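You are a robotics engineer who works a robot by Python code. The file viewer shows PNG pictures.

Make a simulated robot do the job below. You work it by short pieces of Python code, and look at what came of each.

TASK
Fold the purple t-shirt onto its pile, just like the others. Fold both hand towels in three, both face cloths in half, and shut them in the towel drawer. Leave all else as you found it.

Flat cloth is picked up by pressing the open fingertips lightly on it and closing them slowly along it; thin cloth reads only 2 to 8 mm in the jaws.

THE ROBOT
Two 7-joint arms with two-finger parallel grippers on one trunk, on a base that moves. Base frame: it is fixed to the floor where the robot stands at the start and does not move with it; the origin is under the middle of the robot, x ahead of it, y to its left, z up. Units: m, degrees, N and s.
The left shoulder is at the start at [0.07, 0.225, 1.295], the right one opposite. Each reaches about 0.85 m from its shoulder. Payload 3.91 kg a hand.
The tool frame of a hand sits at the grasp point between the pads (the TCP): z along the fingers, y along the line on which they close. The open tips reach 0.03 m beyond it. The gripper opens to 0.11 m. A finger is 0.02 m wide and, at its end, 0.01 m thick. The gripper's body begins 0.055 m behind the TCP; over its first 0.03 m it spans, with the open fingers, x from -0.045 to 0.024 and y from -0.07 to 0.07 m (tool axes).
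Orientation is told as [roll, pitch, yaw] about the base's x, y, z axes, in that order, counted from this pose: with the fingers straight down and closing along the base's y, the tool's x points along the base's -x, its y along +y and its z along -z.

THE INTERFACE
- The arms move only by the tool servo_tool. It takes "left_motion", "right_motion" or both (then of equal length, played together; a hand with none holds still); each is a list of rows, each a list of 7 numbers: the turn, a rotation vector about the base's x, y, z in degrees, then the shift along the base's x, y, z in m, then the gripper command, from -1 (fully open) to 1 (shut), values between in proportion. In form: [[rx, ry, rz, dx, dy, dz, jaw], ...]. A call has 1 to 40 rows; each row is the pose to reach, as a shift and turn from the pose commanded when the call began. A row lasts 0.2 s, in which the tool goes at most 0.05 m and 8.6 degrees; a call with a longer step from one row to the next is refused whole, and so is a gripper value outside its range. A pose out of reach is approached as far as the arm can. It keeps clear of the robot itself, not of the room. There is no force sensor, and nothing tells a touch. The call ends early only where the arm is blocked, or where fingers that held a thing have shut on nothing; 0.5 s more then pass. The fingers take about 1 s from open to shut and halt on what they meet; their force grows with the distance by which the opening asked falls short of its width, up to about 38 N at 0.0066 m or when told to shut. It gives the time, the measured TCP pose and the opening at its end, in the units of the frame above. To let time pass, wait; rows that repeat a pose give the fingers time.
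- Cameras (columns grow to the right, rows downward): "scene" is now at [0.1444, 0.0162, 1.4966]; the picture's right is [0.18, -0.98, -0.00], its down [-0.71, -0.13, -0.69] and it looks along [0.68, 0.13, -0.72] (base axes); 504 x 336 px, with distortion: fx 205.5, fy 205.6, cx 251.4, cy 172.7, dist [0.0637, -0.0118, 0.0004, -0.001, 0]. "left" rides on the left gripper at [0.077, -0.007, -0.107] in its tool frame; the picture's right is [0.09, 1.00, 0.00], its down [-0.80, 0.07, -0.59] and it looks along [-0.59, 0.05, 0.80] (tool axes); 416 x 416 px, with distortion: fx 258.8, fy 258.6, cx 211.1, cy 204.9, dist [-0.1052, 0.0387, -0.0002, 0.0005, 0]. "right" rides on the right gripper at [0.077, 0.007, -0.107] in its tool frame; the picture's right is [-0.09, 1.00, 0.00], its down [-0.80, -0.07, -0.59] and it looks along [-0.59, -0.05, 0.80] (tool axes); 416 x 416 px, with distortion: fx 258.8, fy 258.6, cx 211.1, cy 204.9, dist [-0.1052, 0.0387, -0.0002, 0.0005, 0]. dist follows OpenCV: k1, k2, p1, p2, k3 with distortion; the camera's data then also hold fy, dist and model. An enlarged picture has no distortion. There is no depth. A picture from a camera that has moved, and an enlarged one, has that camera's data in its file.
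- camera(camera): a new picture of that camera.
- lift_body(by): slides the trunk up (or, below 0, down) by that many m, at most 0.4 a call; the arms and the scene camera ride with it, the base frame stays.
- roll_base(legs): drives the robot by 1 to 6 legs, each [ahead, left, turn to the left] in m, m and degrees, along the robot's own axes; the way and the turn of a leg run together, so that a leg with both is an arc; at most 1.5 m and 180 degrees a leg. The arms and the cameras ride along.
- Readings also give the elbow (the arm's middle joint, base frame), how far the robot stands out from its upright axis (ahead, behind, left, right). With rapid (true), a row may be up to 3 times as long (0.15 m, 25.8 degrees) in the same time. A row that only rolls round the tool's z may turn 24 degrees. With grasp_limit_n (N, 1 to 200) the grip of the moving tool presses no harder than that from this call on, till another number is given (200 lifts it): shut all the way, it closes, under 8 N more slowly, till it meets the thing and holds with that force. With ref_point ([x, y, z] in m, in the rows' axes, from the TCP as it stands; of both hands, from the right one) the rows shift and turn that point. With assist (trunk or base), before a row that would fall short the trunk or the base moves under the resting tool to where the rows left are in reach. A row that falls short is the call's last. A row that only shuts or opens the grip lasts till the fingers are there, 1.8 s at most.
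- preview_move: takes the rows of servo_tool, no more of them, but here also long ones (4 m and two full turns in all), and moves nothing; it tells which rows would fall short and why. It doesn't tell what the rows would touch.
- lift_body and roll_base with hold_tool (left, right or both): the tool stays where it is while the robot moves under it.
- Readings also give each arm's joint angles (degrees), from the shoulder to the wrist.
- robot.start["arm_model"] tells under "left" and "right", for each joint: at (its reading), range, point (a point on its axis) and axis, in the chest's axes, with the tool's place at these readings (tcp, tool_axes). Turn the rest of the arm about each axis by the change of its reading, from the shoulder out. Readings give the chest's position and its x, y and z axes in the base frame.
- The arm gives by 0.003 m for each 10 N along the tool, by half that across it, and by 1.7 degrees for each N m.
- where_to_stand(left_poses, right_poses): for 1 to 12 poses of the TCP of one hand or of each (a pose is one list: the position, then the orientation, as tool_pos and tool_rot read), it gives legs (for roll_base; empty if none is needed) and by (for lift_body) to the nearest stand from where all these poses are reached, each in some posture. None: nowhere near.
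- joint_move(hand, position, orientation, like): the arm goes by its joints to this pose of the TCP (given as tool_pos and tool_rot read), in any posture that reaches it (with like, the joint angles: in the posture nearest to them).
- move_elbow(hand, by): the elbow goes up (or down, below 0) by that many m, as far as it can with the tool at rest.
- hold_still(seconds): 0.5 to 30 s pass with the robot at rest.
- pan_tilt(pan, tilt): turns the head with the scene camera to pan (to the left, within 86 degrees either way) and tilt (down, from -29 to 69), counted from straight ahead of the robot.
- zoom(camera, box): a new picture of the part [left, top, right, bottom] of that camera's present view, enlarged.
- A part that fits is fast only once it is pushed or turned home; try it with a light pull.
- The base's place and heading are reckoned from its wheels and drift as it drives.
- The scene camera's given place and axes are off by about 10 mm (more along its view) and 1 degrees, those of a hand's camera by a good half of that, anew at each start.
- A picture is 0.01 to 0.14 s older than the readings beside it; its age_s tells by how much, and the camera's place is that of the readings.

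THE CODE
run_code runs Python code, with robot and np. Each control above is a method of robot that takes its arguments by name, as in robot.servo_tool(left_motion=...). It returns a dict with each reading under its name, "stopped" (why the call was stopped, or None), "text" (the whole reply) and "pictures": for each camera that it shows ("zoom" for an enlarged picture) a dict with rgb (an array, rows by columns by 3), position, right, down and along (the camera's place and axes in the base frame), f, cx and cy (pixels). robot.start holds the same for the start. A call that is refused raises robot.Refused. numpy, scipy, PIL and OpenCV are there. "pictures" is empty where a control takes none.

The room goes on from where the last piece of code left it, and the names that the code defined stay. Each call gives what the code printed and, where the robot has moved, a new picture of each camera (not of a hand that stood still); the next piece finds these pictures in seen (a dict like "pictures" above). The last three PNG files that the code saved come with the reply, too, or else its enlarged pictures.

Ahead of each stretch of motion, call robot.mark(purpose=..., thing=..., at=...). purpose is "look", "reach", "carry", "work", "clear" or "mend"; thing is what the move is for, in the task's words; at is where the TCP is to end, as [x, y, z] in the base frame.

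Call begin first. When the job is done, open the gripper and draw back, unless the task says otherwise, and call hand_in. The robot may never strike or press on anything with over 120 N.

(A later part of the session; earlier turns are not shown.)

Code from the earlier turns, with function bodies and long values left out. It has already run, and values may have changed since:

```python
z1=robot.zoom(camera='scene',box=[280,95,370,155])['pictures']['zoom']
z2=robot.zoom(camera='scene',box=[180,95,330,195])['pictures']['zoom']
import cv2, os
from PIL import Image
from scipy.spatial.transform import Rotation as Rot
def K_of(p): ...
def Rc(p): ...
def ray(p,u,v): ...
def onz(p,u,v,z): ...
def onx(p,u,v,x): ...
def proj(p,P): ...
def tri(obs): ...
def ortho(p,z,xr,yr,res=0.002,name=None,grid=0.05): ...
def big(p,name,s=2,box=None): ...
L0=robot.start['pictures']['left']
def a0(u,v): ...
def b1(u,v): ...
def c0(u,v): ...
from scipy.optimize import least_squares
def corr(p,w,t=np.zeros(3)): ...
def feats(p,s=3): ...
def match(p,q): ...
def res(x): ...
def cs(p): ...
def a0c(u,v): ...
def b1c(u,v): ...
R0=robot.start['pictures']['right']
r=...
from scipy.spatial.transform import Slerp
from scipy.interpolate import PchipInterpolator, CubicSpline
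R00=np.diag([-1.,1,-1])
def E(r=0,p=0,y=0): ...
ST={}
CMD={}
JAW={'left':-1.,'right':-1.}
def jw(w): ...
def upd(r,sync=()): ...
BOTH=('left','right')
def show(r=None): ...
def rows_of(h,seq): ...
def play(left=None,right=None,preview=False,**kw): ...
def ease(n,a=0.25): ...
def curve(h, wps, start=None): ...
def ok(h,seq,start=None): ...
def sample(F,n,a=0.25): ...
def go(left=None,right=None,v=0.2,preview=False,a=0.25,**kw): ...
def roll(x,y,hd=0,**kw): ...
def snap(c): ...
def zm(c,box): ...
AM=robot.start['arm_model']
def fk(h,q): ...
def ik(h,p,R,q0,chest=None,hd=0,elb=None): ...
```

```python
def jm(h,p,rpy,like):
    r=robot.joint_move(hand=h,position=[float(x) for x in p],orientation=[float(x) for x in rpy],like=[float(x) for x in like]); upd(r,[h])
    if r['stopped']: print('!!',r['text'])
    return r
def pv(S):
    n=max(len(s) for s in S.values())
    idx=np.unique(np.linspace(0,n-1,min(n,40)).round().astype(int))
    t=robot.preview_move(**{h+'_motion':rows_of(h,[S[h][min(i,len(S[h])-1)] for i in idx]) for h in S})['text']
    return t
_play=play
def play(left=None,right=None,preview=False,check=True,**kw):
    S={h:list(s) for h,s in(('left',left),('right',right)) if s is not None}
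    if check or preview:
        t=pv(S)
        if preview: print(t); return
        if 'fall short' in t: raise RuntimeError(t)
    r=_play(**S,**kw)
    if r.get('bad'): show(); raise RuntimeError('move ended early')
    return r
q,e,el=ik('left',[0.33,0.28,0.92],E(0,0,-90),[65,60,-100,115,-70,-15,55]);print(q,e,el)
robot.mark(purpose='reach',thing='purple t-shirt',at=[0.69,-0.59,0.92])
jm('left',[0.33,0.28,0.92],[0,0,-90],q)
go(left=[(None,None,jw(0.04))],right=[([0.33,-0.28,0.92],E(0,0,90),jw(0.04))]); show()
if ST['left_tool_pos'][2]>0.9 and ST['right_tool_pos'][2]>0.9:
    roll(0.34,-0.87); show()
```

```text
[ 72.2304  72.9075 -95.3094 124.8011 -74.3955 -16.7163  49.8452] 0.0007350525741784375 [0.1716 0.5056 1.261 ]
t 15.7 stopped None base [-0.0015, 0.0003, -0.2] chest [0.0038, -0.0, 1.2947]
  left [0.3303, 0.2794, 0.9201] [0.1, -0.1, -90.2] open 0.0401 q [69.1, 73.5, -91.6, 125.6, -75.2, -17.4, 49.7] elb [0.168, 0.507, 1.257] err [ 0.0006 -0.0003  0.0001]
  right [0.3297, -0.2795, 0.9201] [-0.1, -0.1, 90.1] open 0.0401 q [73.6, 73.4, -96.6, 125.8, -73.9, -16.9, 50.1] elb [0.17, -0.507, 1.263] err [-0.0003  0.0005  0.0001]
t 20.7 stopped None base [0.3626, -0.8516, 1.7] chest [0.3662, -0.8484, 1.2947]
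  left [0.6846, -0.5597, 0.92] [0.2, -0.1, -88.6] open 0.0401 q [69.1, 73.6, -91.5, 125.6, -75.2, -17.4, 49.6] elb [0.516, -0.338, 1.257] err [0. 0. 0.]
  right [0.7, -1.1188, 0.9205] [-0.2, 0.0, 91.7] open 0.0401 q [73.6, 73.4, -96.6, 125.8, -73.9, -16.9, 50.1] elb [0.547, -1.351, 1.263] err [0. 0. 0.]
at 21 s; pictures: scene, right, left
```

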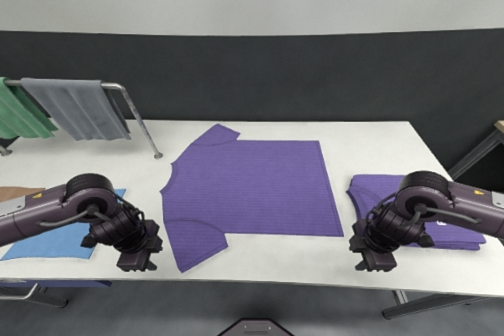

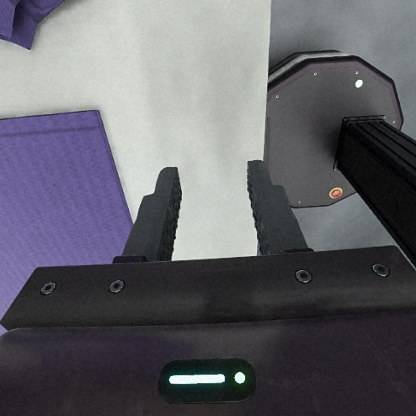

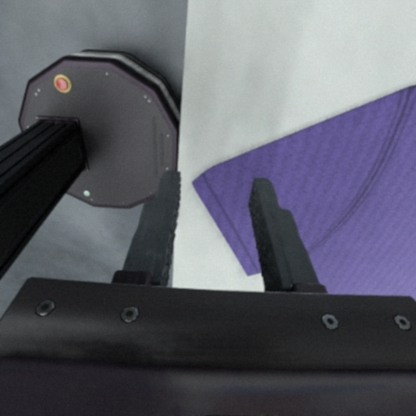

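```python
S4=cs(seen['scene']);L4=seen['left'];R4=seen['right']
Za=cs(zm('scene',[140,190,260,290])); Zb=cs(zm('scene',[290,160,500,300])); Zc=cs(zm('scene',[140,110,360,280]))
print('column',tri([(L4,82,122),(R4,336,172)]),tri([(L4,88,166),(R4,345,118)]))
print(tri([(L4,192,183),(S4,181,272)]),tri([(R4,99,110),(S4,343,236)]),tri([(L4,247,275),(S4,228,246)]))
```

```text
column (array([ 0.3207, -0.768 ,  0.2939]), [0.008174092675064715, 0.008174092675064725]) (array([ 0.3064, -0.9343,  0.2581]), [0.0011603442141918702, 0.0011603442141917728])
(array([ 0.6747, -0.6151,  0.8158]), [0.0016019643513903255, 0.0016019643513905542]) (array([ 0.8027, -1.1376,  0.8018]), [0.004152016253361193, 0.004152016253361189]) (array([ 0.7554, -0.7489,  0.8129]), [0.001729970706309486, 0.001729970706309662])
at 21 s; pictures: 051_zoom.png, 052_zoom.png, 053_zoom.png
```

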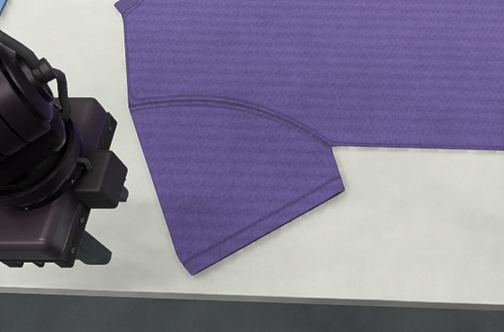

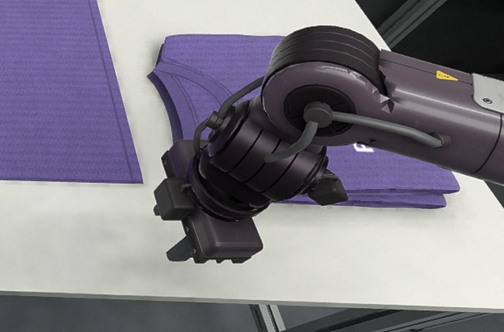

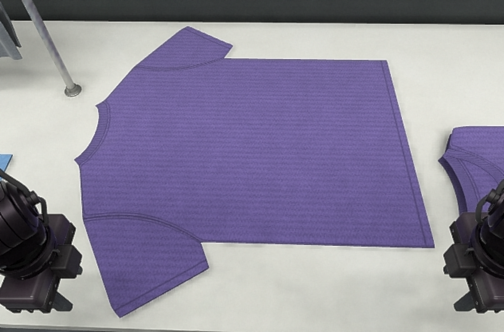

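```python
z2c=cs(z2);z1c=cs(z1)
P={'slvN_tip':((120,317),(301,314)),'slvN_low':((208,268),(324,251)),'armN':((202,241),(299,245)),'hemN':((434,247),(446,163)),'hemF':((386,60),(283,86)),'slvF_low':((232,45),(134,127)),'slvF_tip':((188,26),(61,133)),'colF':((96,106),(56,224)),'colN':((74,161),(100,266)),'shN':((82,219),(176,289)),'shF':((132,69),(52,183)),'armF':((224,58),(138,139))}
for k,(a,b) in P.items(): print(k,*tri([(Zc,*a),(z2c,*b)]))
ZL=zm('left',[140,140,300,300]);ZR=zm('right',[80,80,300,300])
big(z1,'a.png',2)
Image.fromarray(np.hstack([cv2.resize(ZL['rgb'],None,fx=1.5,fy=1.5),cv2.resize(ZR['rgb'],None,fx=1.5,fy=1.5)])).save('b.png'); print(ZL['rgb'].shape)
```

```text
slvN_tip [ 0.6727 -0.6168  0.8014] [0.004836242263582129, 0.004836242263581937]
slvN_low [ 0.7537 -0.7491  0.8074] [0.0031968048875841513, 0.003196804887584224]
armN [ 0.801  -0.7337  0.8024] [0.005703423884619789, 0.0057034238846197325]
hemN [ 0.7999 -1.1398  0.8067] [0.003732903013745048, 0.00373290301374511]
hemF [ 1.2829 -1.1406  0.8095] [0.004118285167563789, 0.004118285167563989]
slvF_low [ 1.3413 -0.751   0.8077] [0.0021524043685763445, 0.0021524043685764564]
slvF_tip [ 1.4343 -0.621   0.7996] [0.000582933979435723, 0.0005829339794358875]
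colF [ 1.1291 -0.4476  0.7996] [0.0011843713769862279, 0.0011843713769861288]
colN [ 0.9732 -0.4458  0.7996] [0.002334084761544718, 0.002334084761544869]
shN [ 0.84   -0.5051  0.804 ] [0.0034671854784144728, 0.00346718547841452]
shF [ 1.2522 -0.5052  0.8039] [0.0004542470116664089, 0.0004542470116667546]
armF [ 1.2977 -0.7328  0.8017] [0.0015177982942402028, 0.0015177982942403314]
(416, 416, 3)
at 21 s; pictures: a.png, b.png
```

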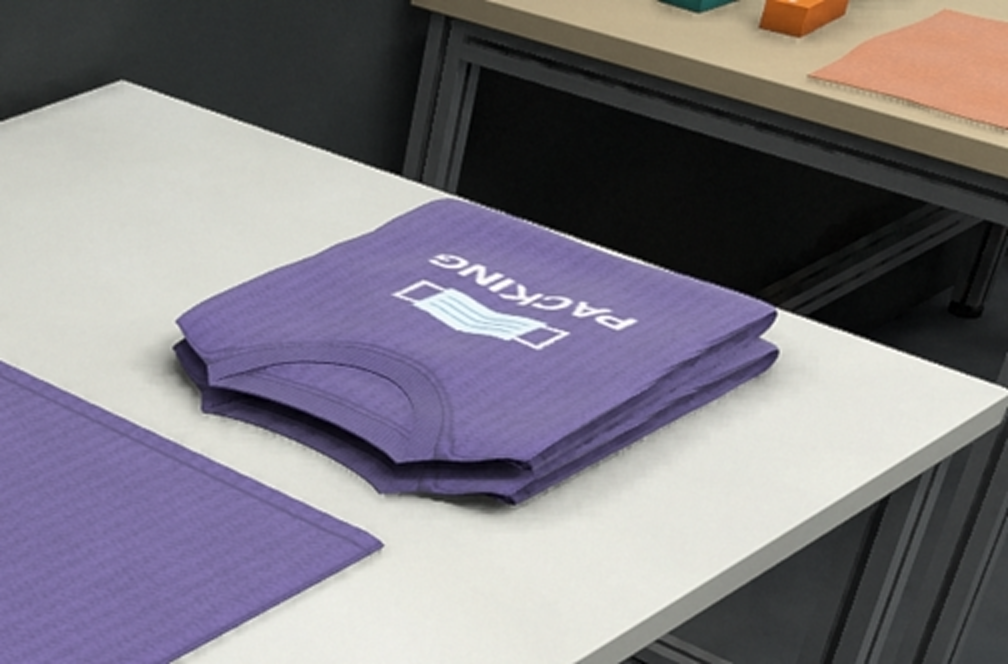

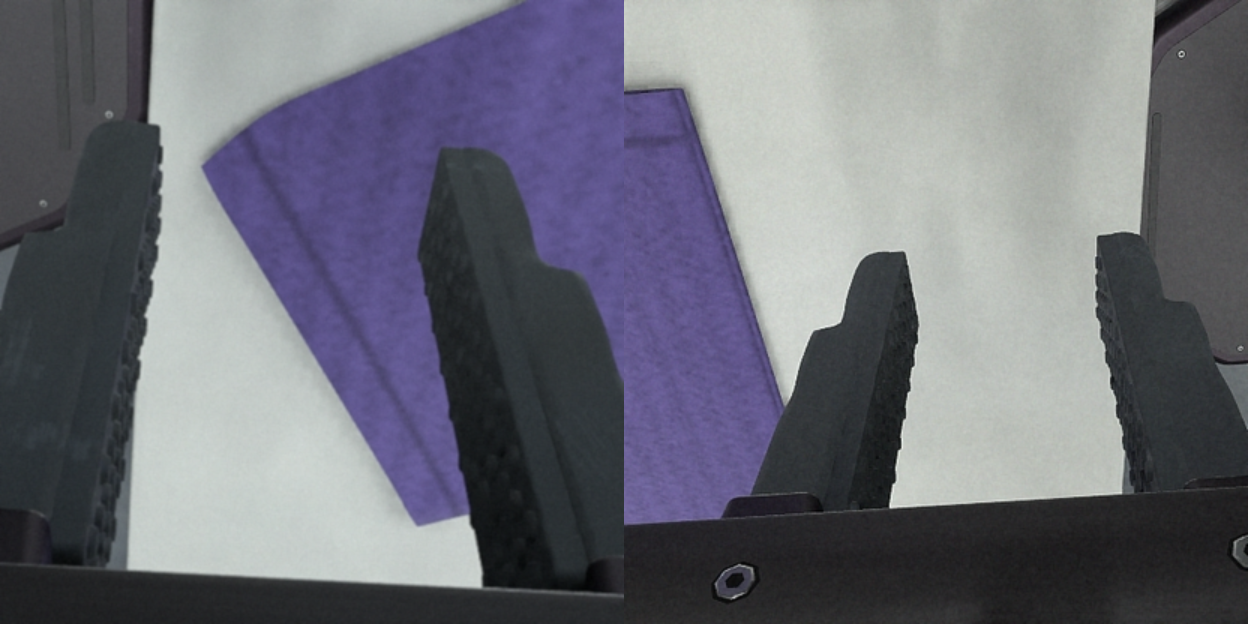

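```python
print('NR',tri([(z1c,388,155),(Zb,460,188)]))
print('far sh',tri([(z1c,88.5,160.5),(Zb,165,37)]))
print('far col',tri([(z1c,105,192.5),(Zb,148,75)]))
for n,(u,v) in {'NR':(776,310),'farsh':(177,321),'nearsh':(532,468),'farcol':(210,385),'nearcol':(396,463),'FR':(445,199)}.items(): print(n,onz(z1c,u/2,v/2,0.845))
def tool_pts(h,pts,r=None):
    r=r or ST; R=E(*r[h+'_tool_rot']).as_matrix()@R00
    return np.array(pts)@R.T+r[h+'_tool_pos']
for h,Z in(('left',ZL),('right',ZR)):
    print(h,proj(Z,tool_pts(h,[[0.01,-0.02,0.03],[0.01,0.02,0.03],[-0.01,-0.02,0.03],[-0.01,0.02,0.03]]))*1.5)
ortho(S4,0.803,(0.6,1.55),(-1.7,-0.3),0.0012,'a.png',0.05)
print(onz(ZL,202/1.5,166/1.5,0.803),onz(ZL,417/1.5,525/1.5,0.803),onz(ZR,(682-624)/1.5,89/1.5,0.803))
print([onz(Zc,*P[k][0],0.803).round(4) for k in P])
```

```text
NR (array([ 0.7911, -1.5509,  0.834 ]), [0.0033996738412697845, 0.0033996738412698574])
far sh (array([ 1.0413, -1.2266,  0.8396]), [0.0034175750466484997, 0.003417575046648736])
far col (array([ 0.9712, -1.1822,  0.8317]), [0.0011900096231275646, 0.0011900096231278099])
NR [ 0.7776 -1.5287  0.845 ]
farsh [ 1.0292 -1.2159  0.845 ]
nearsh [ 0.7565 -1.2203  0.845 ]
farcol [ 0.9534 -1.1601  0.845 ]
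nearcol [ 0.8132 -1.1646  0.845 ]
FR [ 1.0367 -1.5214  0.845 ]
left [[147.0138  61.3199]
 [411.4782  82.8854]
 [145.7357 174.473 ]
 [390.7569 193.0027]]
right [[279.8437 234.1439]
 [466.7822 219.0824]
 [294.2217 312.2179]
 [467.5614 299.2625]]
[ 0.6725 -0.6219  0.803 ] [ 0.7583 -0.7622  0.803 ] [ 0.798  -1.1383  0.803 ]
[array([ 0.6769, -0.6149,  0.803 ]), array([ 0.7584, -0.747 ,  0.803 ]), array([ 0.8065, -0.7313,  0.803 ]), array([ 0.8051, -1.1402,  0.803 ]), array([ 1.2963, -1.1434,  0.803 ]), array([ 1.3503, -0.7496,  0.803 ]), array([ 1.4307, -0.6218,  0.803 ]), array([ 1.1275, -0.4487,  0.803 ]), array([ 0.9736, -0.4461,  0.803 ]), array([ 0.8441, -0.5025,  0.803 ]), array([ 1.2538, -0.5044,  0.803 ]), array([ 1.2984, -0.7324,  0.803 ])]
at 21 s; pictures: a.png
```

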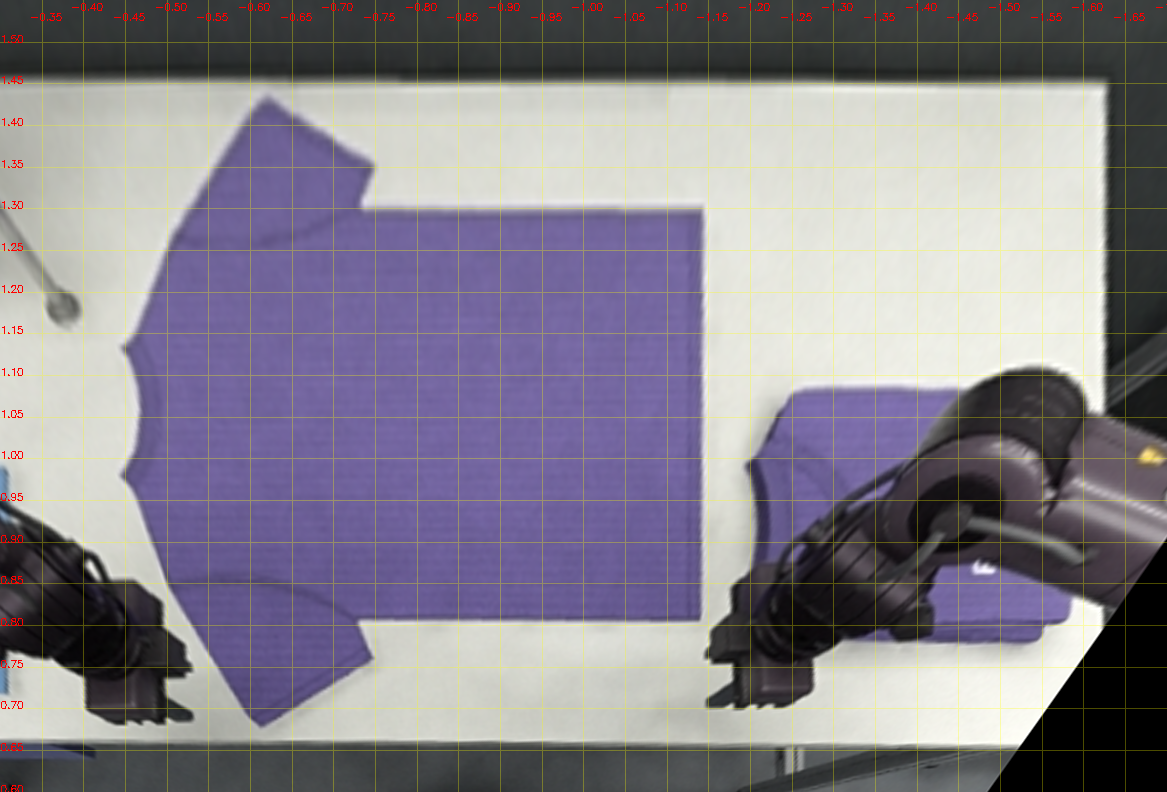

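```python
HC={}
def calib(obsl):
    def f(x):
        return np.r_[np.concatenate([(proj(corr(p,x[:3],x[3:]),X)[0]-uv)/sg for p,X,uv,sg in obsl]),x[:3]/0.009,x[3:]/0.006]
    s=least_squares(f,np.zeros(6)); print(np.degrees(s.x[:3]),s.x[3:],s.fun.round(1)); return s.x
tl=tool_pts('left',[[0.01,-0.02,0.03],[0.01,0.02,0.03],[-0.01,0.02,0.03]]); tl0=tool_pts('left',[[0.01,-0.055,0.03],[0.01,0.055,0.03]],robot.start)
HC['left']=calib([(ZL,tl[0],np.array([160,125])/1.5,3),(ZL,tl[1],np.array([443,149])/1.5,3),(ZL,tl[2],np.array([418,258])/1.5,5),(L0,tl0[0],np.array([118.3,167.3]),1.5),(L0,tl0[1],np.array([312.8,183.3]),1.5),
 (ZL,onz(Zc,120,317,0.803),np.array([202,166])/1.5,8),(ZL,onz(Zc,208,268,0.803),np.array([417,525])/1.5,8)])
tr=tool_pts('right',[[0.01,-0.02,0.03],[0.01,0.02,0.03],[-0.01,-0.02,0.03]]); tr0=tool_pts('right',[[0.01,-0.055,0.03],[0.01,0.055,0.03]],robot.start)
HC['right']=calib([(ZR,tr[0],np.array([281,252])/1.5,2),(ZR,tr[1],np.array([473,236])/1.5,2),(ZR,tr[2],np.array([294,318])/1.5,5),(R0,tr0[0],np.array([120.5,172]),1.5),
 (ZR,onz(Zc,434,247,0.803),np.array([58,89])/1.5,8)])
def ch(h,p): return corr(p,HC[h][:3],HC[h][3:])
Image.fromarray(np.vstack([ortho(ch('left',L4),0.803,(0.62,0.9),(-0.85,-0.45),0.0007),ortho(ch('right',R4),0.803,(0.62,0.9),(-1.35,-0.95),0.0007)[:,:572]])).save('a.png')
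```

```text
[ 0.14   -0.6412  0.1524] [-0.0042 -0.0105  0.0063] [-0.1 -0.4 -1.7 -0.7 -1.  -0.3  0.8  0.5  1.4  0.4  1.9  1.2  1.   0.4  0.3 -1.2  0.3 -0.7 -1.8  1. ]
[-0.0173  0.2489  0.0945] [-0.0003 -0.0034 -0.0012] [ 1.4 -0.4 -0.8  0.1  0.7  1.2 -0.7 -0.4 -1.5  0.6 -0.   0.5  0.2 -0.  -0.6 -0.2]
at 21 s; pictures: a.png
```

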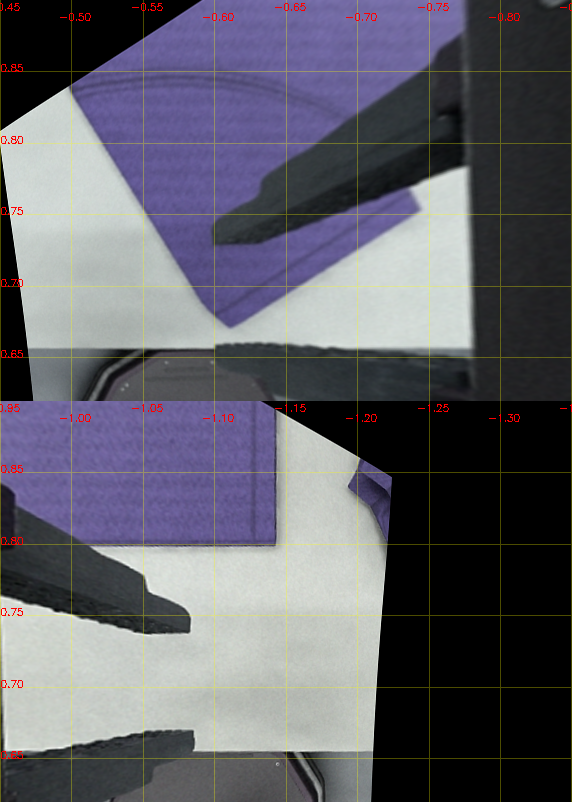

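```python
YL=E(0,0,-90);YR=E(0,0,90)
gL=np.array([0.722,-0.645,0.83]);gR=np.array([0.828,-1.124,0.83])
up=lambda z:np.array([0,0,z])
go(left=[(gL+up(0.01),YL,None),(gL+[-0.2,0,0.03],YL,None),(gL+[0.0,0,0.2],YL,None)],right=[(gR+up(0.01),YR,None),(gR+[-0.2,0,0.03],YR,None),(gR+[-0.1,0,0.1],YR,None)],preview=True)
robot.mark(purpose='reach',thing='purple t-shirt, near sleeve and hem',at=list(gL))
go(left=[(gL+up(0.04),YL,None),(gL+up(0.012),YL,None)],right=[(gR+up(0.04),YR,None),(gR+up(0.012),YR,None)],v=0.12); show()
```

```text
left hand would fall short: row 17, 18 (row 17: joint 4, 5 at its end (1 is at the shoulder); short by 0.009 m and 0.0 degrees; another posture of the arm reaches the last pose; with assist the robot looks for a place from which the rows are in reach)
t 22.5 stopped None base [0.3626, -0.8517, 1.7] chest [0.3681, -0.85, 1.2944]
  left [0.7227, -0.6461, 0.8416] [-0.3, 0.0, -90.1] open 0.0401 q [66.0, 50.1, -99.2, 109.4, -68.2, -23.3, 54.3] elb [0.609, -0.4, 1.207] err [ 0.0007 -0.0011 -0.0004]
  right [0.8283, -1.1256, 0.8416] [-0.1, -0.2, 90.3] open 0.0401 q [68.9, 53.7, -96.5, 90.2, -66.0, -12.4, 35.8] elb [0.626, -1.298, 1.223] err [ 0.0003 -0.0016 -0.0004]
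at 23 s; pictures: scene, right, left
```

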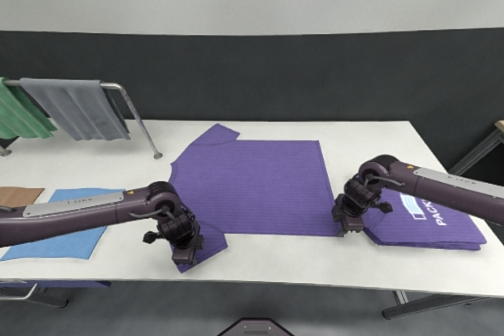

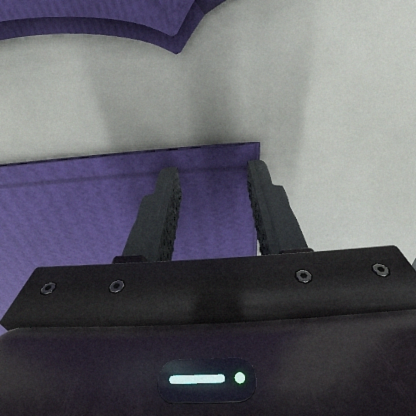

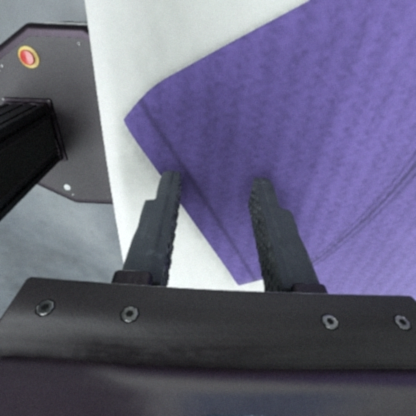

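```python
print(tri([(ch('right',seen['right']),259.5,142),(ch('right',ZR),58/1.5,89/1.5)]),tri([(ch('left',seen['left']),124,120),(ch('left',ZL),202/1.5,166/1.5)]))
for z in (0.833,0.830):
    go(left=[([*gL[:2],z],YL,None)],right=[([*gR[:2],z],YR,None)],v=0.025,a=0)
    e=[ST[h+'_tool_pos'][2]-z for h in BOTH]; print(z,e)
    if min(e)>0.001: break
show()
```

```text
(array([ 0.7996, -1.1421,  0.8009]), [0.0004884016268018581, 0.0004884016268013845]) (array([ 0.6705, -0.6139,  0.7992]), [0.0003878974793899646, 0.000387897479390005])
0.833 [0.0006000000000000449, 9.999999999998899e-05]
0.83 [0.0026000000000000467, 0.0022000000000000908]
t 24.0 stopped None base [0.3626, -0.8517, 1.7] chest [0.3666, -0.8497, 1.2951]
  left [0.7228, -0.6461, 0.8326] [-0.1, 0.0, -90.1] open 0.0401 q [65.0, 49.5, -99.6, 107.8, -66.7, -23.8, 53.0] elb [0.609, -0.402, 1.204] err [ 0.0008 -0.0011  0.0026]
  right [0.8285, -1.1249, 0.8322] [-0.2, -0.2, 89.8] open 0.04 q [68.8, 52.7, -98.1, 88.7, -64.1, -12.1, 35.8] elb [0.629, -1.294, 1.221] err [ 0.0005 -0.0009  0.0022]
at 24 s; pictures: scene, right, left
```

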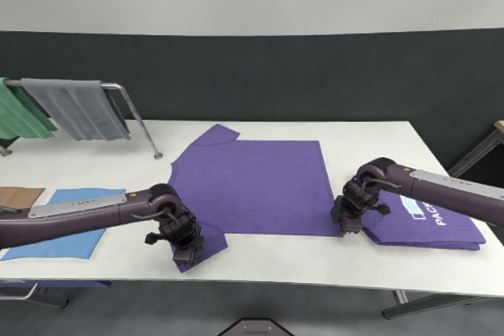

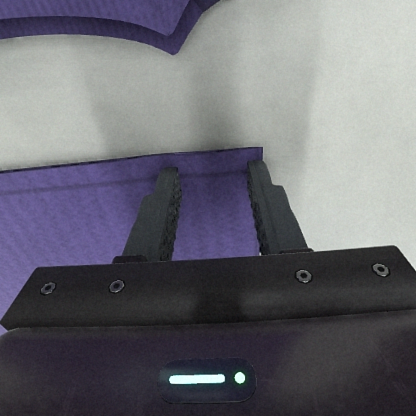

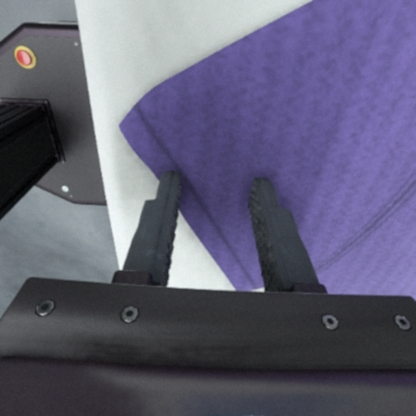

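```python
def closing(h,n=6,dz=0.0,shift=np.zeros(3)):
    p,R=CMD[h]; w0=(1-JAW[h])/2*0.11
    s=[(p+(np.array(shift)+up(dz))*k/n,R,jw(w0*(1-k/n))) for k in range(1,n+1)]
    return s+[s[-1]]*2
robot.mark(purpose='work',thing='purple t-shirt, pinch near side',at=list(gL))
play(left=closing('left',dz=0.001),right=closing('right',dz=0.001)); show()
```

```text
t 28.6 stopped None base [0.3627, -0.8517, 1.7] chest [0.3674, -0.8499, 1.2949]
  left [0.7228, -0.6459, 0.8329] [-0.1, -0.3, -90.1] open 0.0034 q [65.0, 49.9, -99.5, 108.0, -66.5, -23.7, 52.8] elb [0.608, -0.401, 1.204] err [ 0.0008 -0.0009  0.0019]
  right [0.8288, -1.1245, 0.8324] [-0.3, 0.0, 89.9] open 0.004 q [68.7, 52.7, -98.0, 89.0, -64.2, -12.6, 36.1] elb [0.629, -1.294, 1.221] err [ 0.0008 -0.0005  0.0014]
at 29 s; pictures: scene, right, left
```

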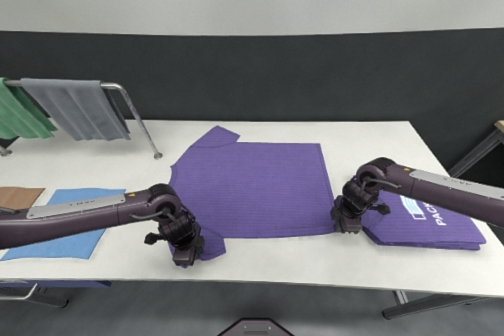

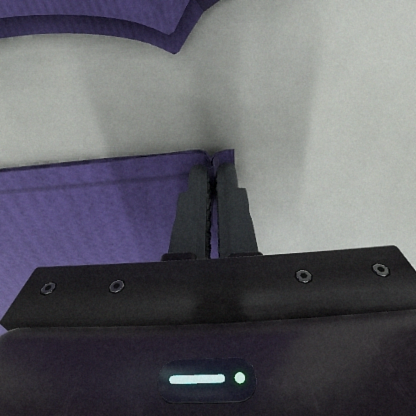

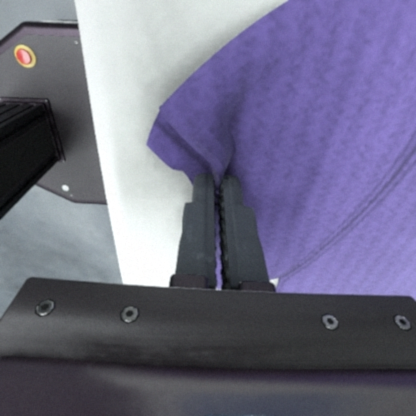

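```python
robot.mark(purpose='work',thing='purple t-shirt, draw it nearer',at=[0.547,-0.645,0.845])
go(left=[(gL+[-0.02,0,0.012],YL,1),(gL+[-0.175,0,0.014],YL,1)],right=[(gR+[-0.02,0,0.010],YR,1),(gR+[-0.175,0,0.010],YR,1)],v=0.1); show()
def top(xr=(0.5,1.45),yr=(-1.65,-0.35),z=0.802,name='a.png',res=0.0012):
    p=cs(snap('scene')); ortho(p,z,xr,yr,res,name); return p
S5=top()
```

```text
t 30.8 stopped None base [0.3627, -0.8517, 1.7] chest [0.3662, -0.85, 1.2947]
  left [0.5477, -0.6459, 0.8445] [-0.1, -0.2, -90.0] open 0.0033 q [54.7, 63.0, -108.0, 134.3, -60.3, -44.8, 59.8] elb [0.541, -0.361, 1.201] err [ 0.0007 -0.0009  0.0005]
  right [0.6537, -1.1251, 0.8398] [-0.2, 0.0, 89.9] open 0.004 q [61.5, 74.0, -103.4, 122.6, -57.3, -27.7, 43.1] elb [0.534, -1.353, 1.242] err [ 0.0007 -0.0011 -0.0002]
at 31 s; pictures: scene, right, left, a.png
```

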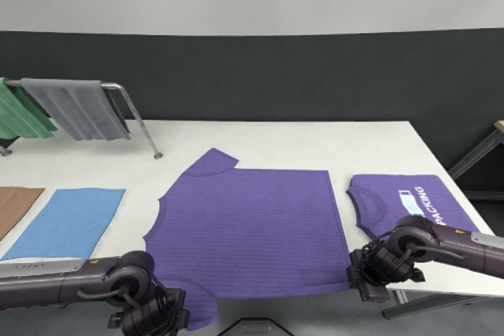

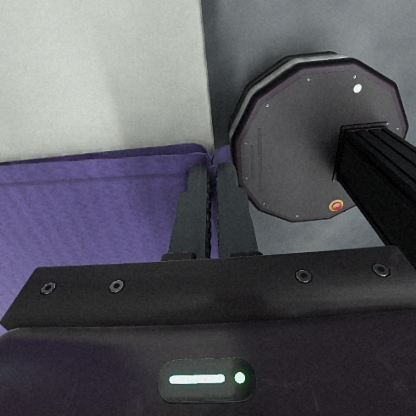

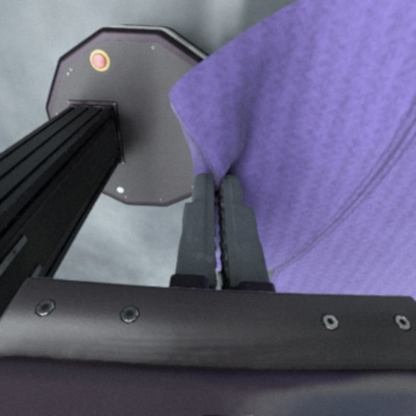

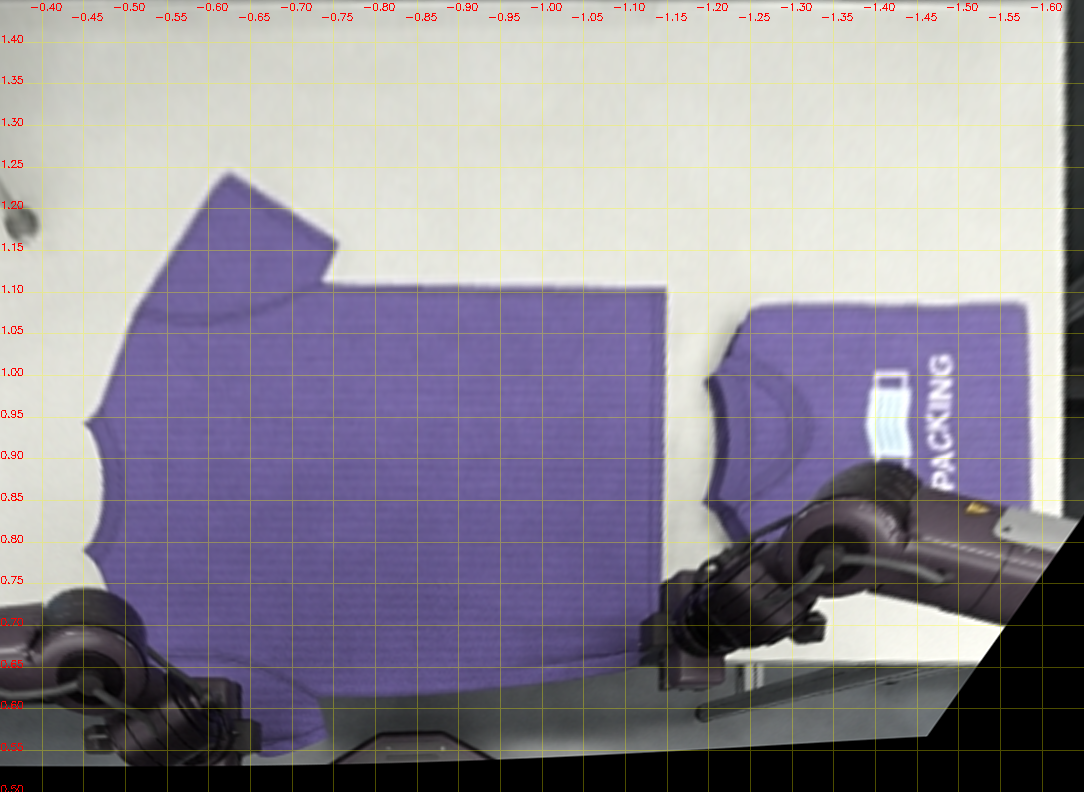

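```python
def tcp_of(tip,R): return np.array(tip)+R.apply([0,0,0.03])
def tip_of(h): p,R=CMD[h]; return p-R.apply([0,0,0.03])
def arc(h,end,tilt,axis=(0,1,0),hk=0.92,yaw=0.0,bulge=np.zeros(3),t0=0.3):
    a=tip_of(h);R0_=CMD[h][1];end=np.array(end,float);r=np.linalg.norm((end-a)[:2])/2
    def f(t):
        th=np.pi*t;s=(1-np.cos(th))/2
        k=1-0.08*abs(np.sin(2*th))**2
        mid=(a+end)/2; d=(end-a)/2
        tip=mid-d*np.cos(th)*k+up(r*hk*np.sin(th)*k)+np.array(bulge)*np.sin(th)
        u=np.clip((t-t0)/(1-t0),0,1);u=u*u*(3-2*u)
        R=Rot.from_rotvec(np.radians(tilt*u)*np.array(axis,float))*E(0,0,yaw*s)*R0_
        return tcp_of(tip,R),R,JAW[h]
    return f
for tl_,tr_ in((30,35),(20,25),(10,15)):
    S=sample({'left':arc('left',[0.881,-0.645,0.816],tl_,hk=0.95),'right':arc('right',[0.779,-1.124,0.816],tr_,hk=0.9)},22)
    print(tl_,tr_,pv(S))
```

```text
30 35 left hand would fall short: row 18, 19, 20, 21, 22 (row 18: joint 3 at its end (1 is at the shoulder); short by 0.01 m and 1.0 degrees; another posture of the arm reaches the last pose; with assist the robot looks for a place from which the rows are in reach)
20 25 every row is in reach
10 15 every row is in reach
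at 31 s; pictures: scene
```

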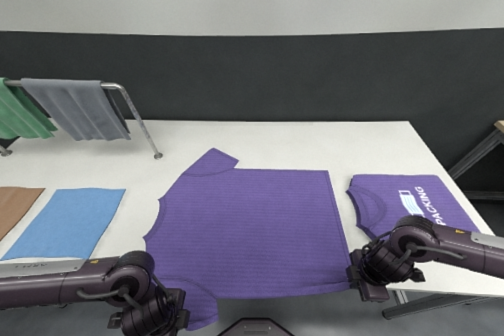

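```python
robot.mark(purpose='work',thing='purple t-shirt, fold near side in',at=[0.891,-0.645,0.844])
S=sample({'left':arc('left',[0.881,-0.645,0.816],20,hk=0.95),'right':arc('right',[0.779,-1.124,0.816],25,hk=0.9)},20)
play(**S); show(); S6=top()
```

```text
t 35.8 stopped None base [0.3627, -0.8517, 1.7] chest [0.3695, -0.8504, 1.2947]
  left [0.8911, -0.6455, 0.8441] [-19.8, 0.0, -90.0] open 0.0032 q [83.0, 7.4, -134.5, 43.0, -67.9, 38.8, 36.9] elb [0.721, -0.59, 1.244] err [-0.0002 -0.0005 -0.0001]
  right [0.7924, -1.1252, 0.843] [24.9, -0.1, 89.9] open 0.0039 q [82.2, 37.8, -120.0, 74.1, -74.3, 18.7, 36.9] elb [0.688, -1.236, 1.252] err [ 0.0007 -0.0012 -0.0002]
at 36 s; pictures: scene, right, left, a.png
```

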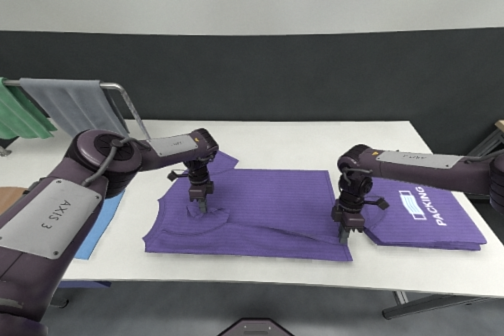

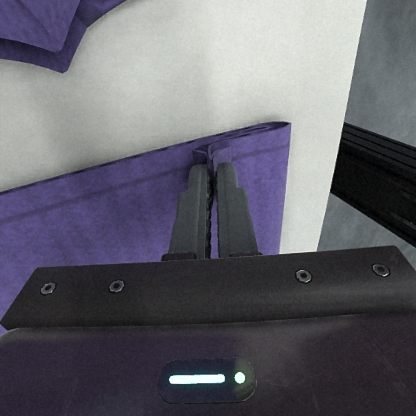

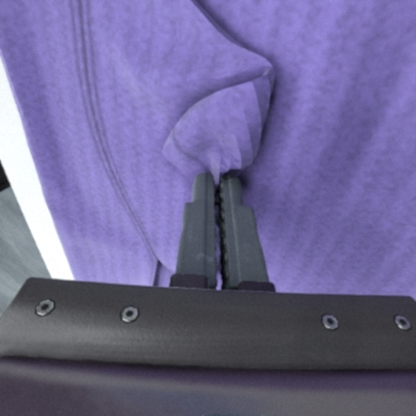

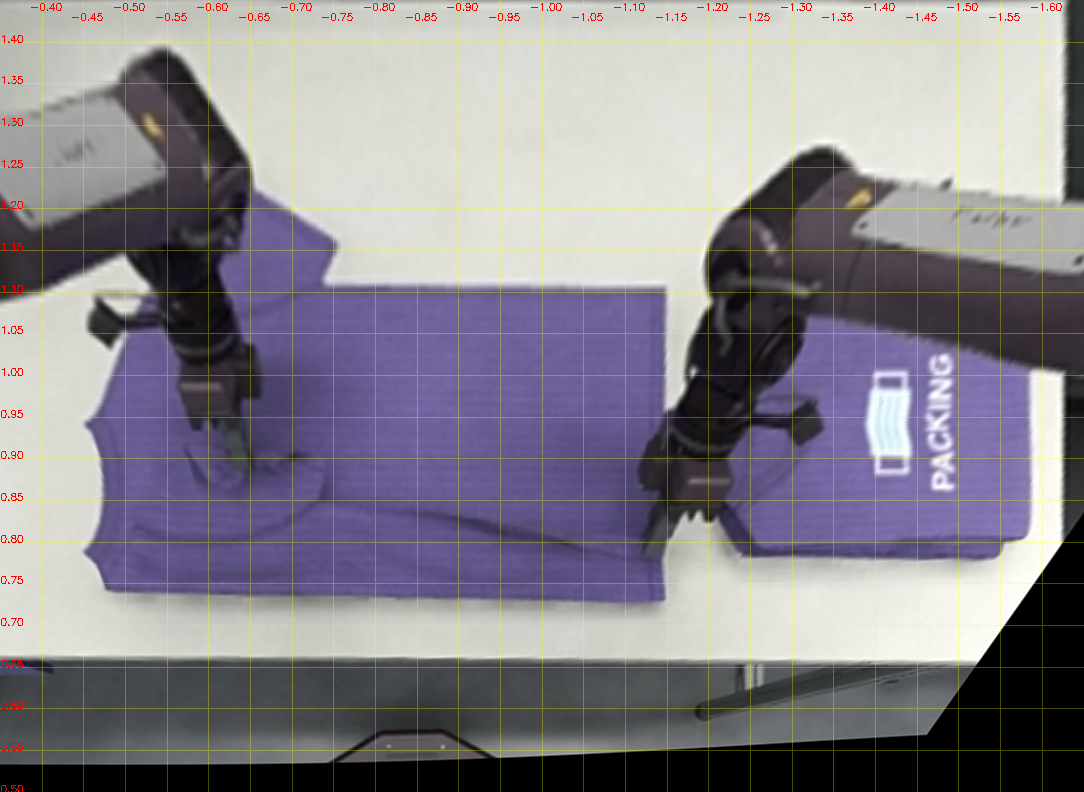

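```python
Z1=cs(zm('scene',[135,170,270,270])); Z2=cs(zm('scene',[250,180,385,270])); Z3=cs(zm('scene',[335,160,495,267]))
ortho(Z3,0.836,(0.72,1.12),(-1.62,-1.12),0.0006,'a.png'); big(Z1,'b.png',2); big(Z2,'c.png',2)
```

```text
at 36 s; pictures: a.png, b.png, c.png
```

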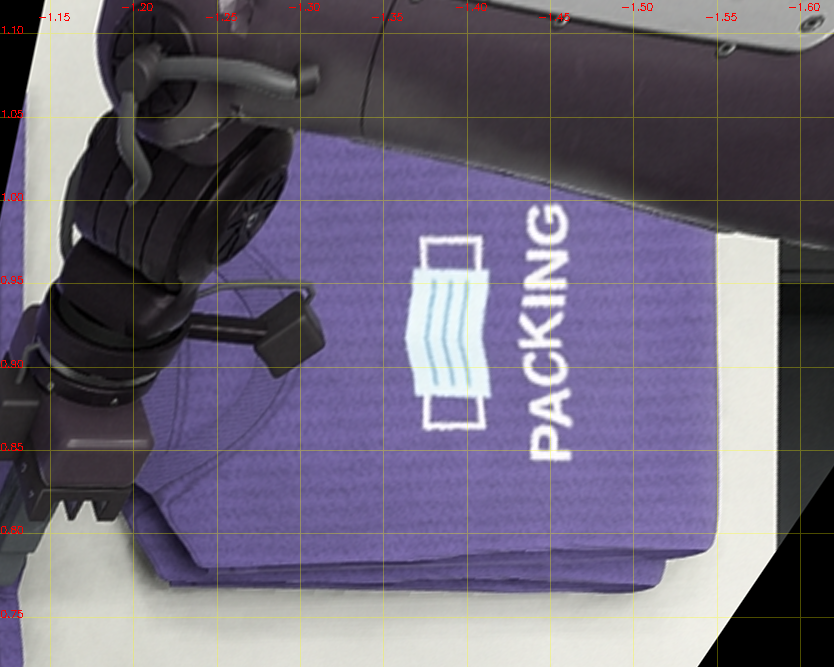

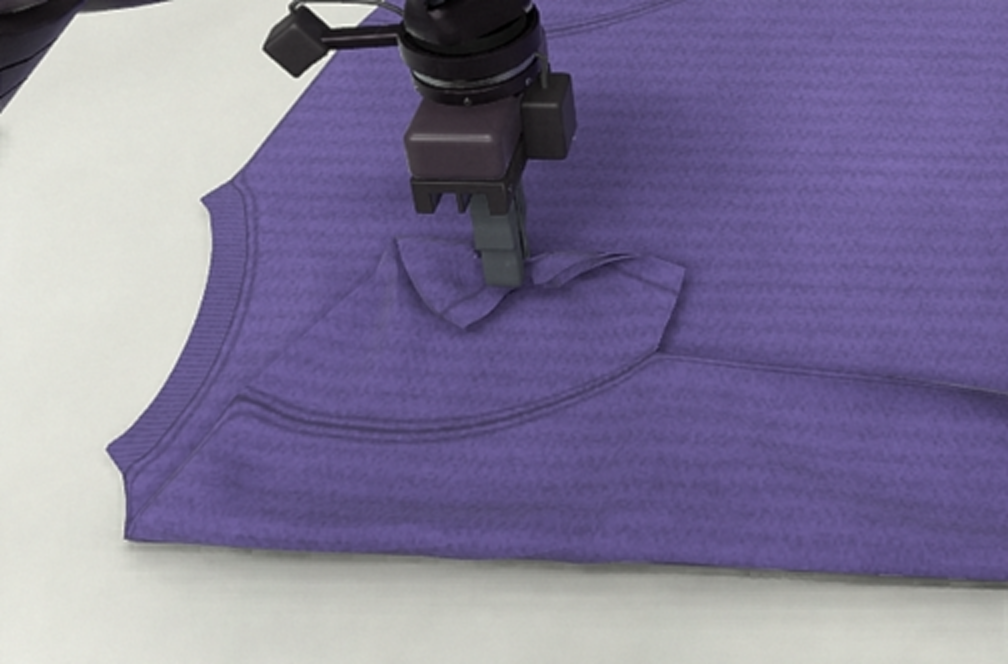

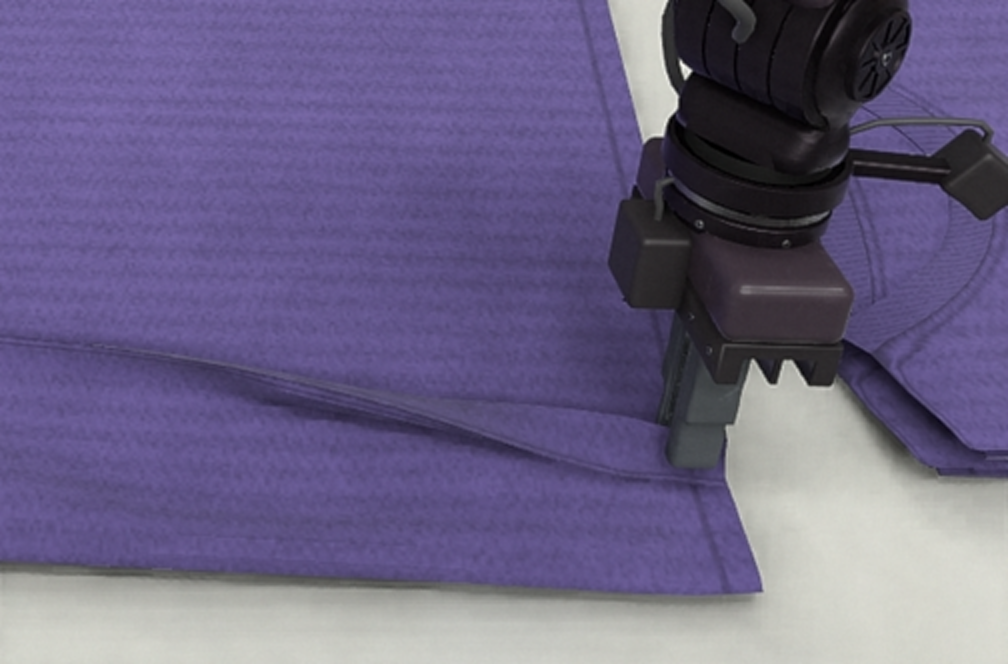

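```python
robot.mark(purpose='clear',thing='purple t-shirt, near flap',at=[0.88,-0.645,0.848])
Rl=E(0,8,0)*YL;Rr=E(0,8,0)*YR
go(left=[(tcp_of([0.874,-0.645,0.818],Rl),Rl,jw(0.055))],right=[(tcp_of([0.779,-1.124,0.818],Rr),Rr,jw(0.055))],v=0.06,a=0); show()
Z1=cs(zm('scene',[135,170,270,270])); Z2=cs(zm('scene',[250,180,385,270]))
```

```text
t 38.1 stopped None base [0.3627, -0.8517, 1.7] chest [0.3693, -0.8505, 1.2943]
  left [0.8779, -0.6458, 0.8477] [-8.2, 0.0, -90.0] open 0.0546 q [86.7, 23.0, -123.9, 69.0, -61.2, 14.9, 46.9] elb [0.705, -0.513, 1.267] err [-0.0003 -0.0008 -0.    ]
  right [0.7837, -1.1258, 0.8476] [7.9, -0.3, 90.0] open 0.0548 q [84.2, 52.3, -117.9, 95.8, -63.2, -1.2, 44.4] elb [0.641, -1.294, 1.265] err [ 0.0005 -0.0018 -0.0001]
at 38 s; pictures: scene, right, left, 085_zoom.png, 086_zoom.png
```

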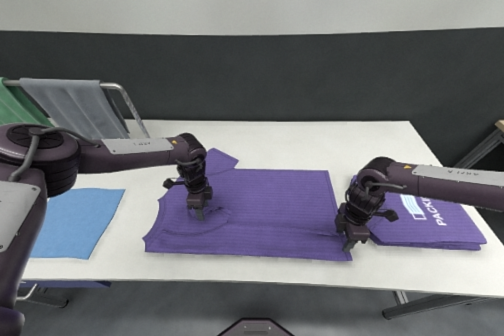

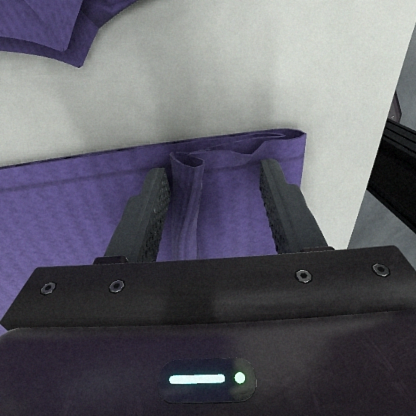

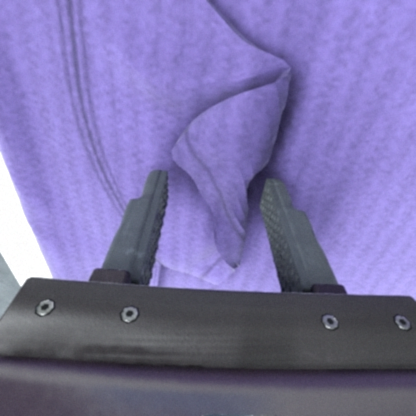

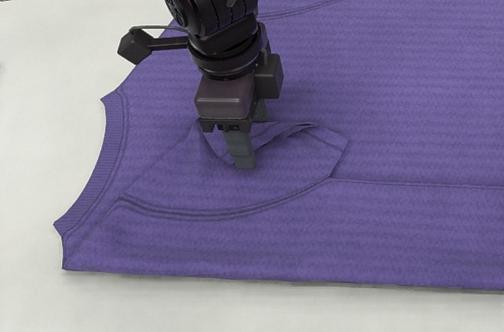

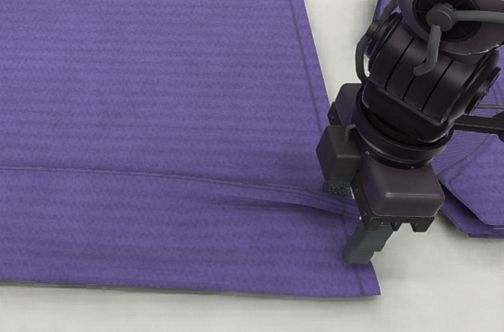

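```python
robot.mark(purpose='work',thing='purple t-shirt, stroke the sleeve flat',at=[0.98,-0.632,0.87])
go(left=[([0.88,-0.638,0.841],YL,None),([0.925,-0.632,0.841],None,None),([0.97,-0.630,0.845],None,None),([0.985,-0.63,0.875],None,jw(0.04))],
   right=[([0.79,-1.124,0.845],YR,None),([0.825,-1.124,0.843],None,None),([0.86,-1.124,0.848],None,None),([0.89,-1.124,0.88],None,jw(0.04))],v=0.08); show()
Z1=cs(zm('scene',[135,160,270,260])); Z2=cs(zm('scene',[250,180,385,270]))
```

```text
t 40.7 stopped None base [0.3626, -0.8517, 1.7] chest [0.3697, -0.8504, 1.295]
  left [0.9855, -0.6303, 0.8754] [-0.1, 0.0, -90.1] open 0.0396 q [85.6, 12.2, -126.0, 42.5, -59.9, 23.0, 36.3] elb [0.72, -0.567, 1.261] err [ 0.0005 -0.0003  0.0004]
  right [0.8902, -1.1254, 0.8793] [0.1, -0.2, 90.1] open 0.0408 q [87.5, 44.6, -115.4, 81.1, -62.6, 2.3, 39.0] elb [0.671, -1.264, 1.277] err [ 0.0002 -0.0014 -0.0007]
at 41 s; pictures: scene, right, left, 090_zoom.png, 091_zoom.png
```

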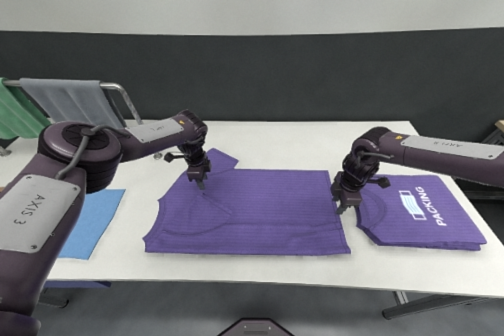

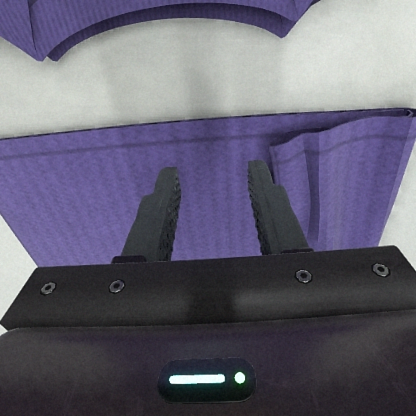

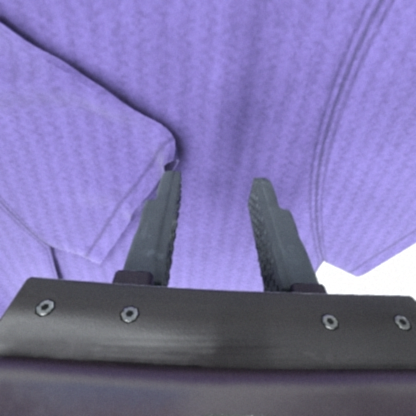

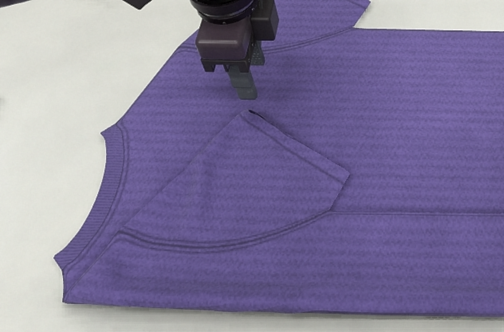

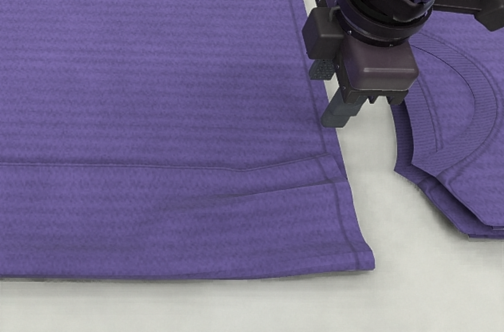

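```python
Z=cs(zm('scene',[130,135,370,280])); ortho(Z,0.804,(0.65,1.3),(-1.25,-0.4),0.0008,'a.png')
print(robot.where_to_stand(left_poses=[[1.21,-0.63,0.83,0,0,-90]],right_poses=[[1.08,-1.13,0.83,0,0,90]])['text'])
```

```text
legs: [[0.3, 0.0, 0.0]]
by: -0.1
at 41 s; pictures: scene, a.png
```

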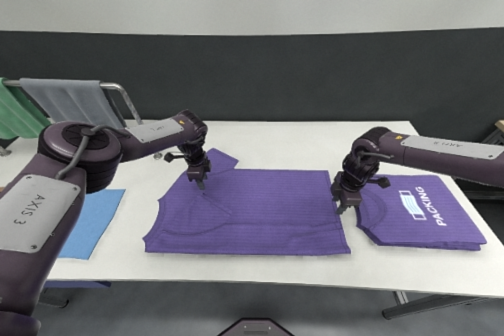

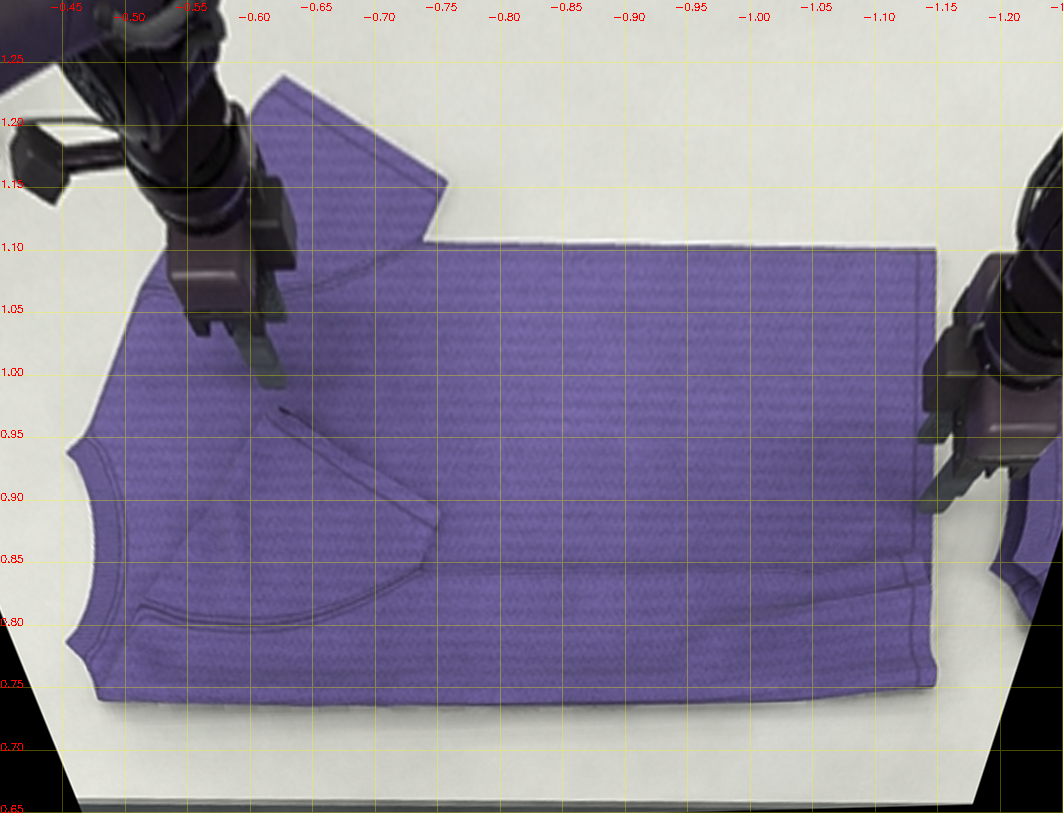

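```python
robot.mark(purpose='reach',thing='purple t-shirt, far sleeve and hem',at=[1.205,-0.63,0.875])
roll(0.59,-0.852,1.7); show()
def hand_top(h,c,z=0.802,half=0.1,res=0.0005,p=None):
    p=ch(h,p or snap(h)); return ortho(p,z,(c[0]-half,c[0]+half),(c[1]-half*1.3,c[1]+half*1.3),res,None,0.02)
Image.fromarray(np.hstack([hand_top('left',(1.2,-0.66)),hand_top('right',(1.08,-1.12))[:400]])).save('a.png')
```

```text
t 43.6 stopped None base [0.5962, -0.8495, 1.7] chest [0.602, -0.8507, 1.295]
  left [1.2176, -0.6312, 0.8751] [-0.2, 0.0, -90.2] open 0.0396 q [85.6, 12.2, -126.0, 42.6, -59.9, 22.9, 36.3] elb [0.952, -0.567, 1.261] err [0. 0. 0.]
  right [1.1219, -1.1262, 0.879] [0.1, -0.2, 90.0] open 0.0408 q [87.4, 44.6, -115.5, 81.2, -62.5, 2.3, 39.0] elb [0.902, -1.265, 1.277] err [0. 0. 0.]
Traceback (most recent call last):
  File "code29", line 5, in <module>
    Image.fromarray(np.hstack([hand_top('left',(1.2,-0.66)),hand_top('right',(1.08,-1.12))[:400]])).save('a.png')
                    ~~~~~~~~~^^^^^^^^^^^^^^^^^^^^^^^^^^^^^^^^^^^^^^^^^^^^^^^^^^^^^^^^^^^^^^^^^^^^^
ValueError: all the input array dimensions except for the concatenation axis must match exactly, but along dimension 0, the array at index 0 has size 401 and the array at index 1 has size 400
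at 44 s; pictures: scene, right, left
```

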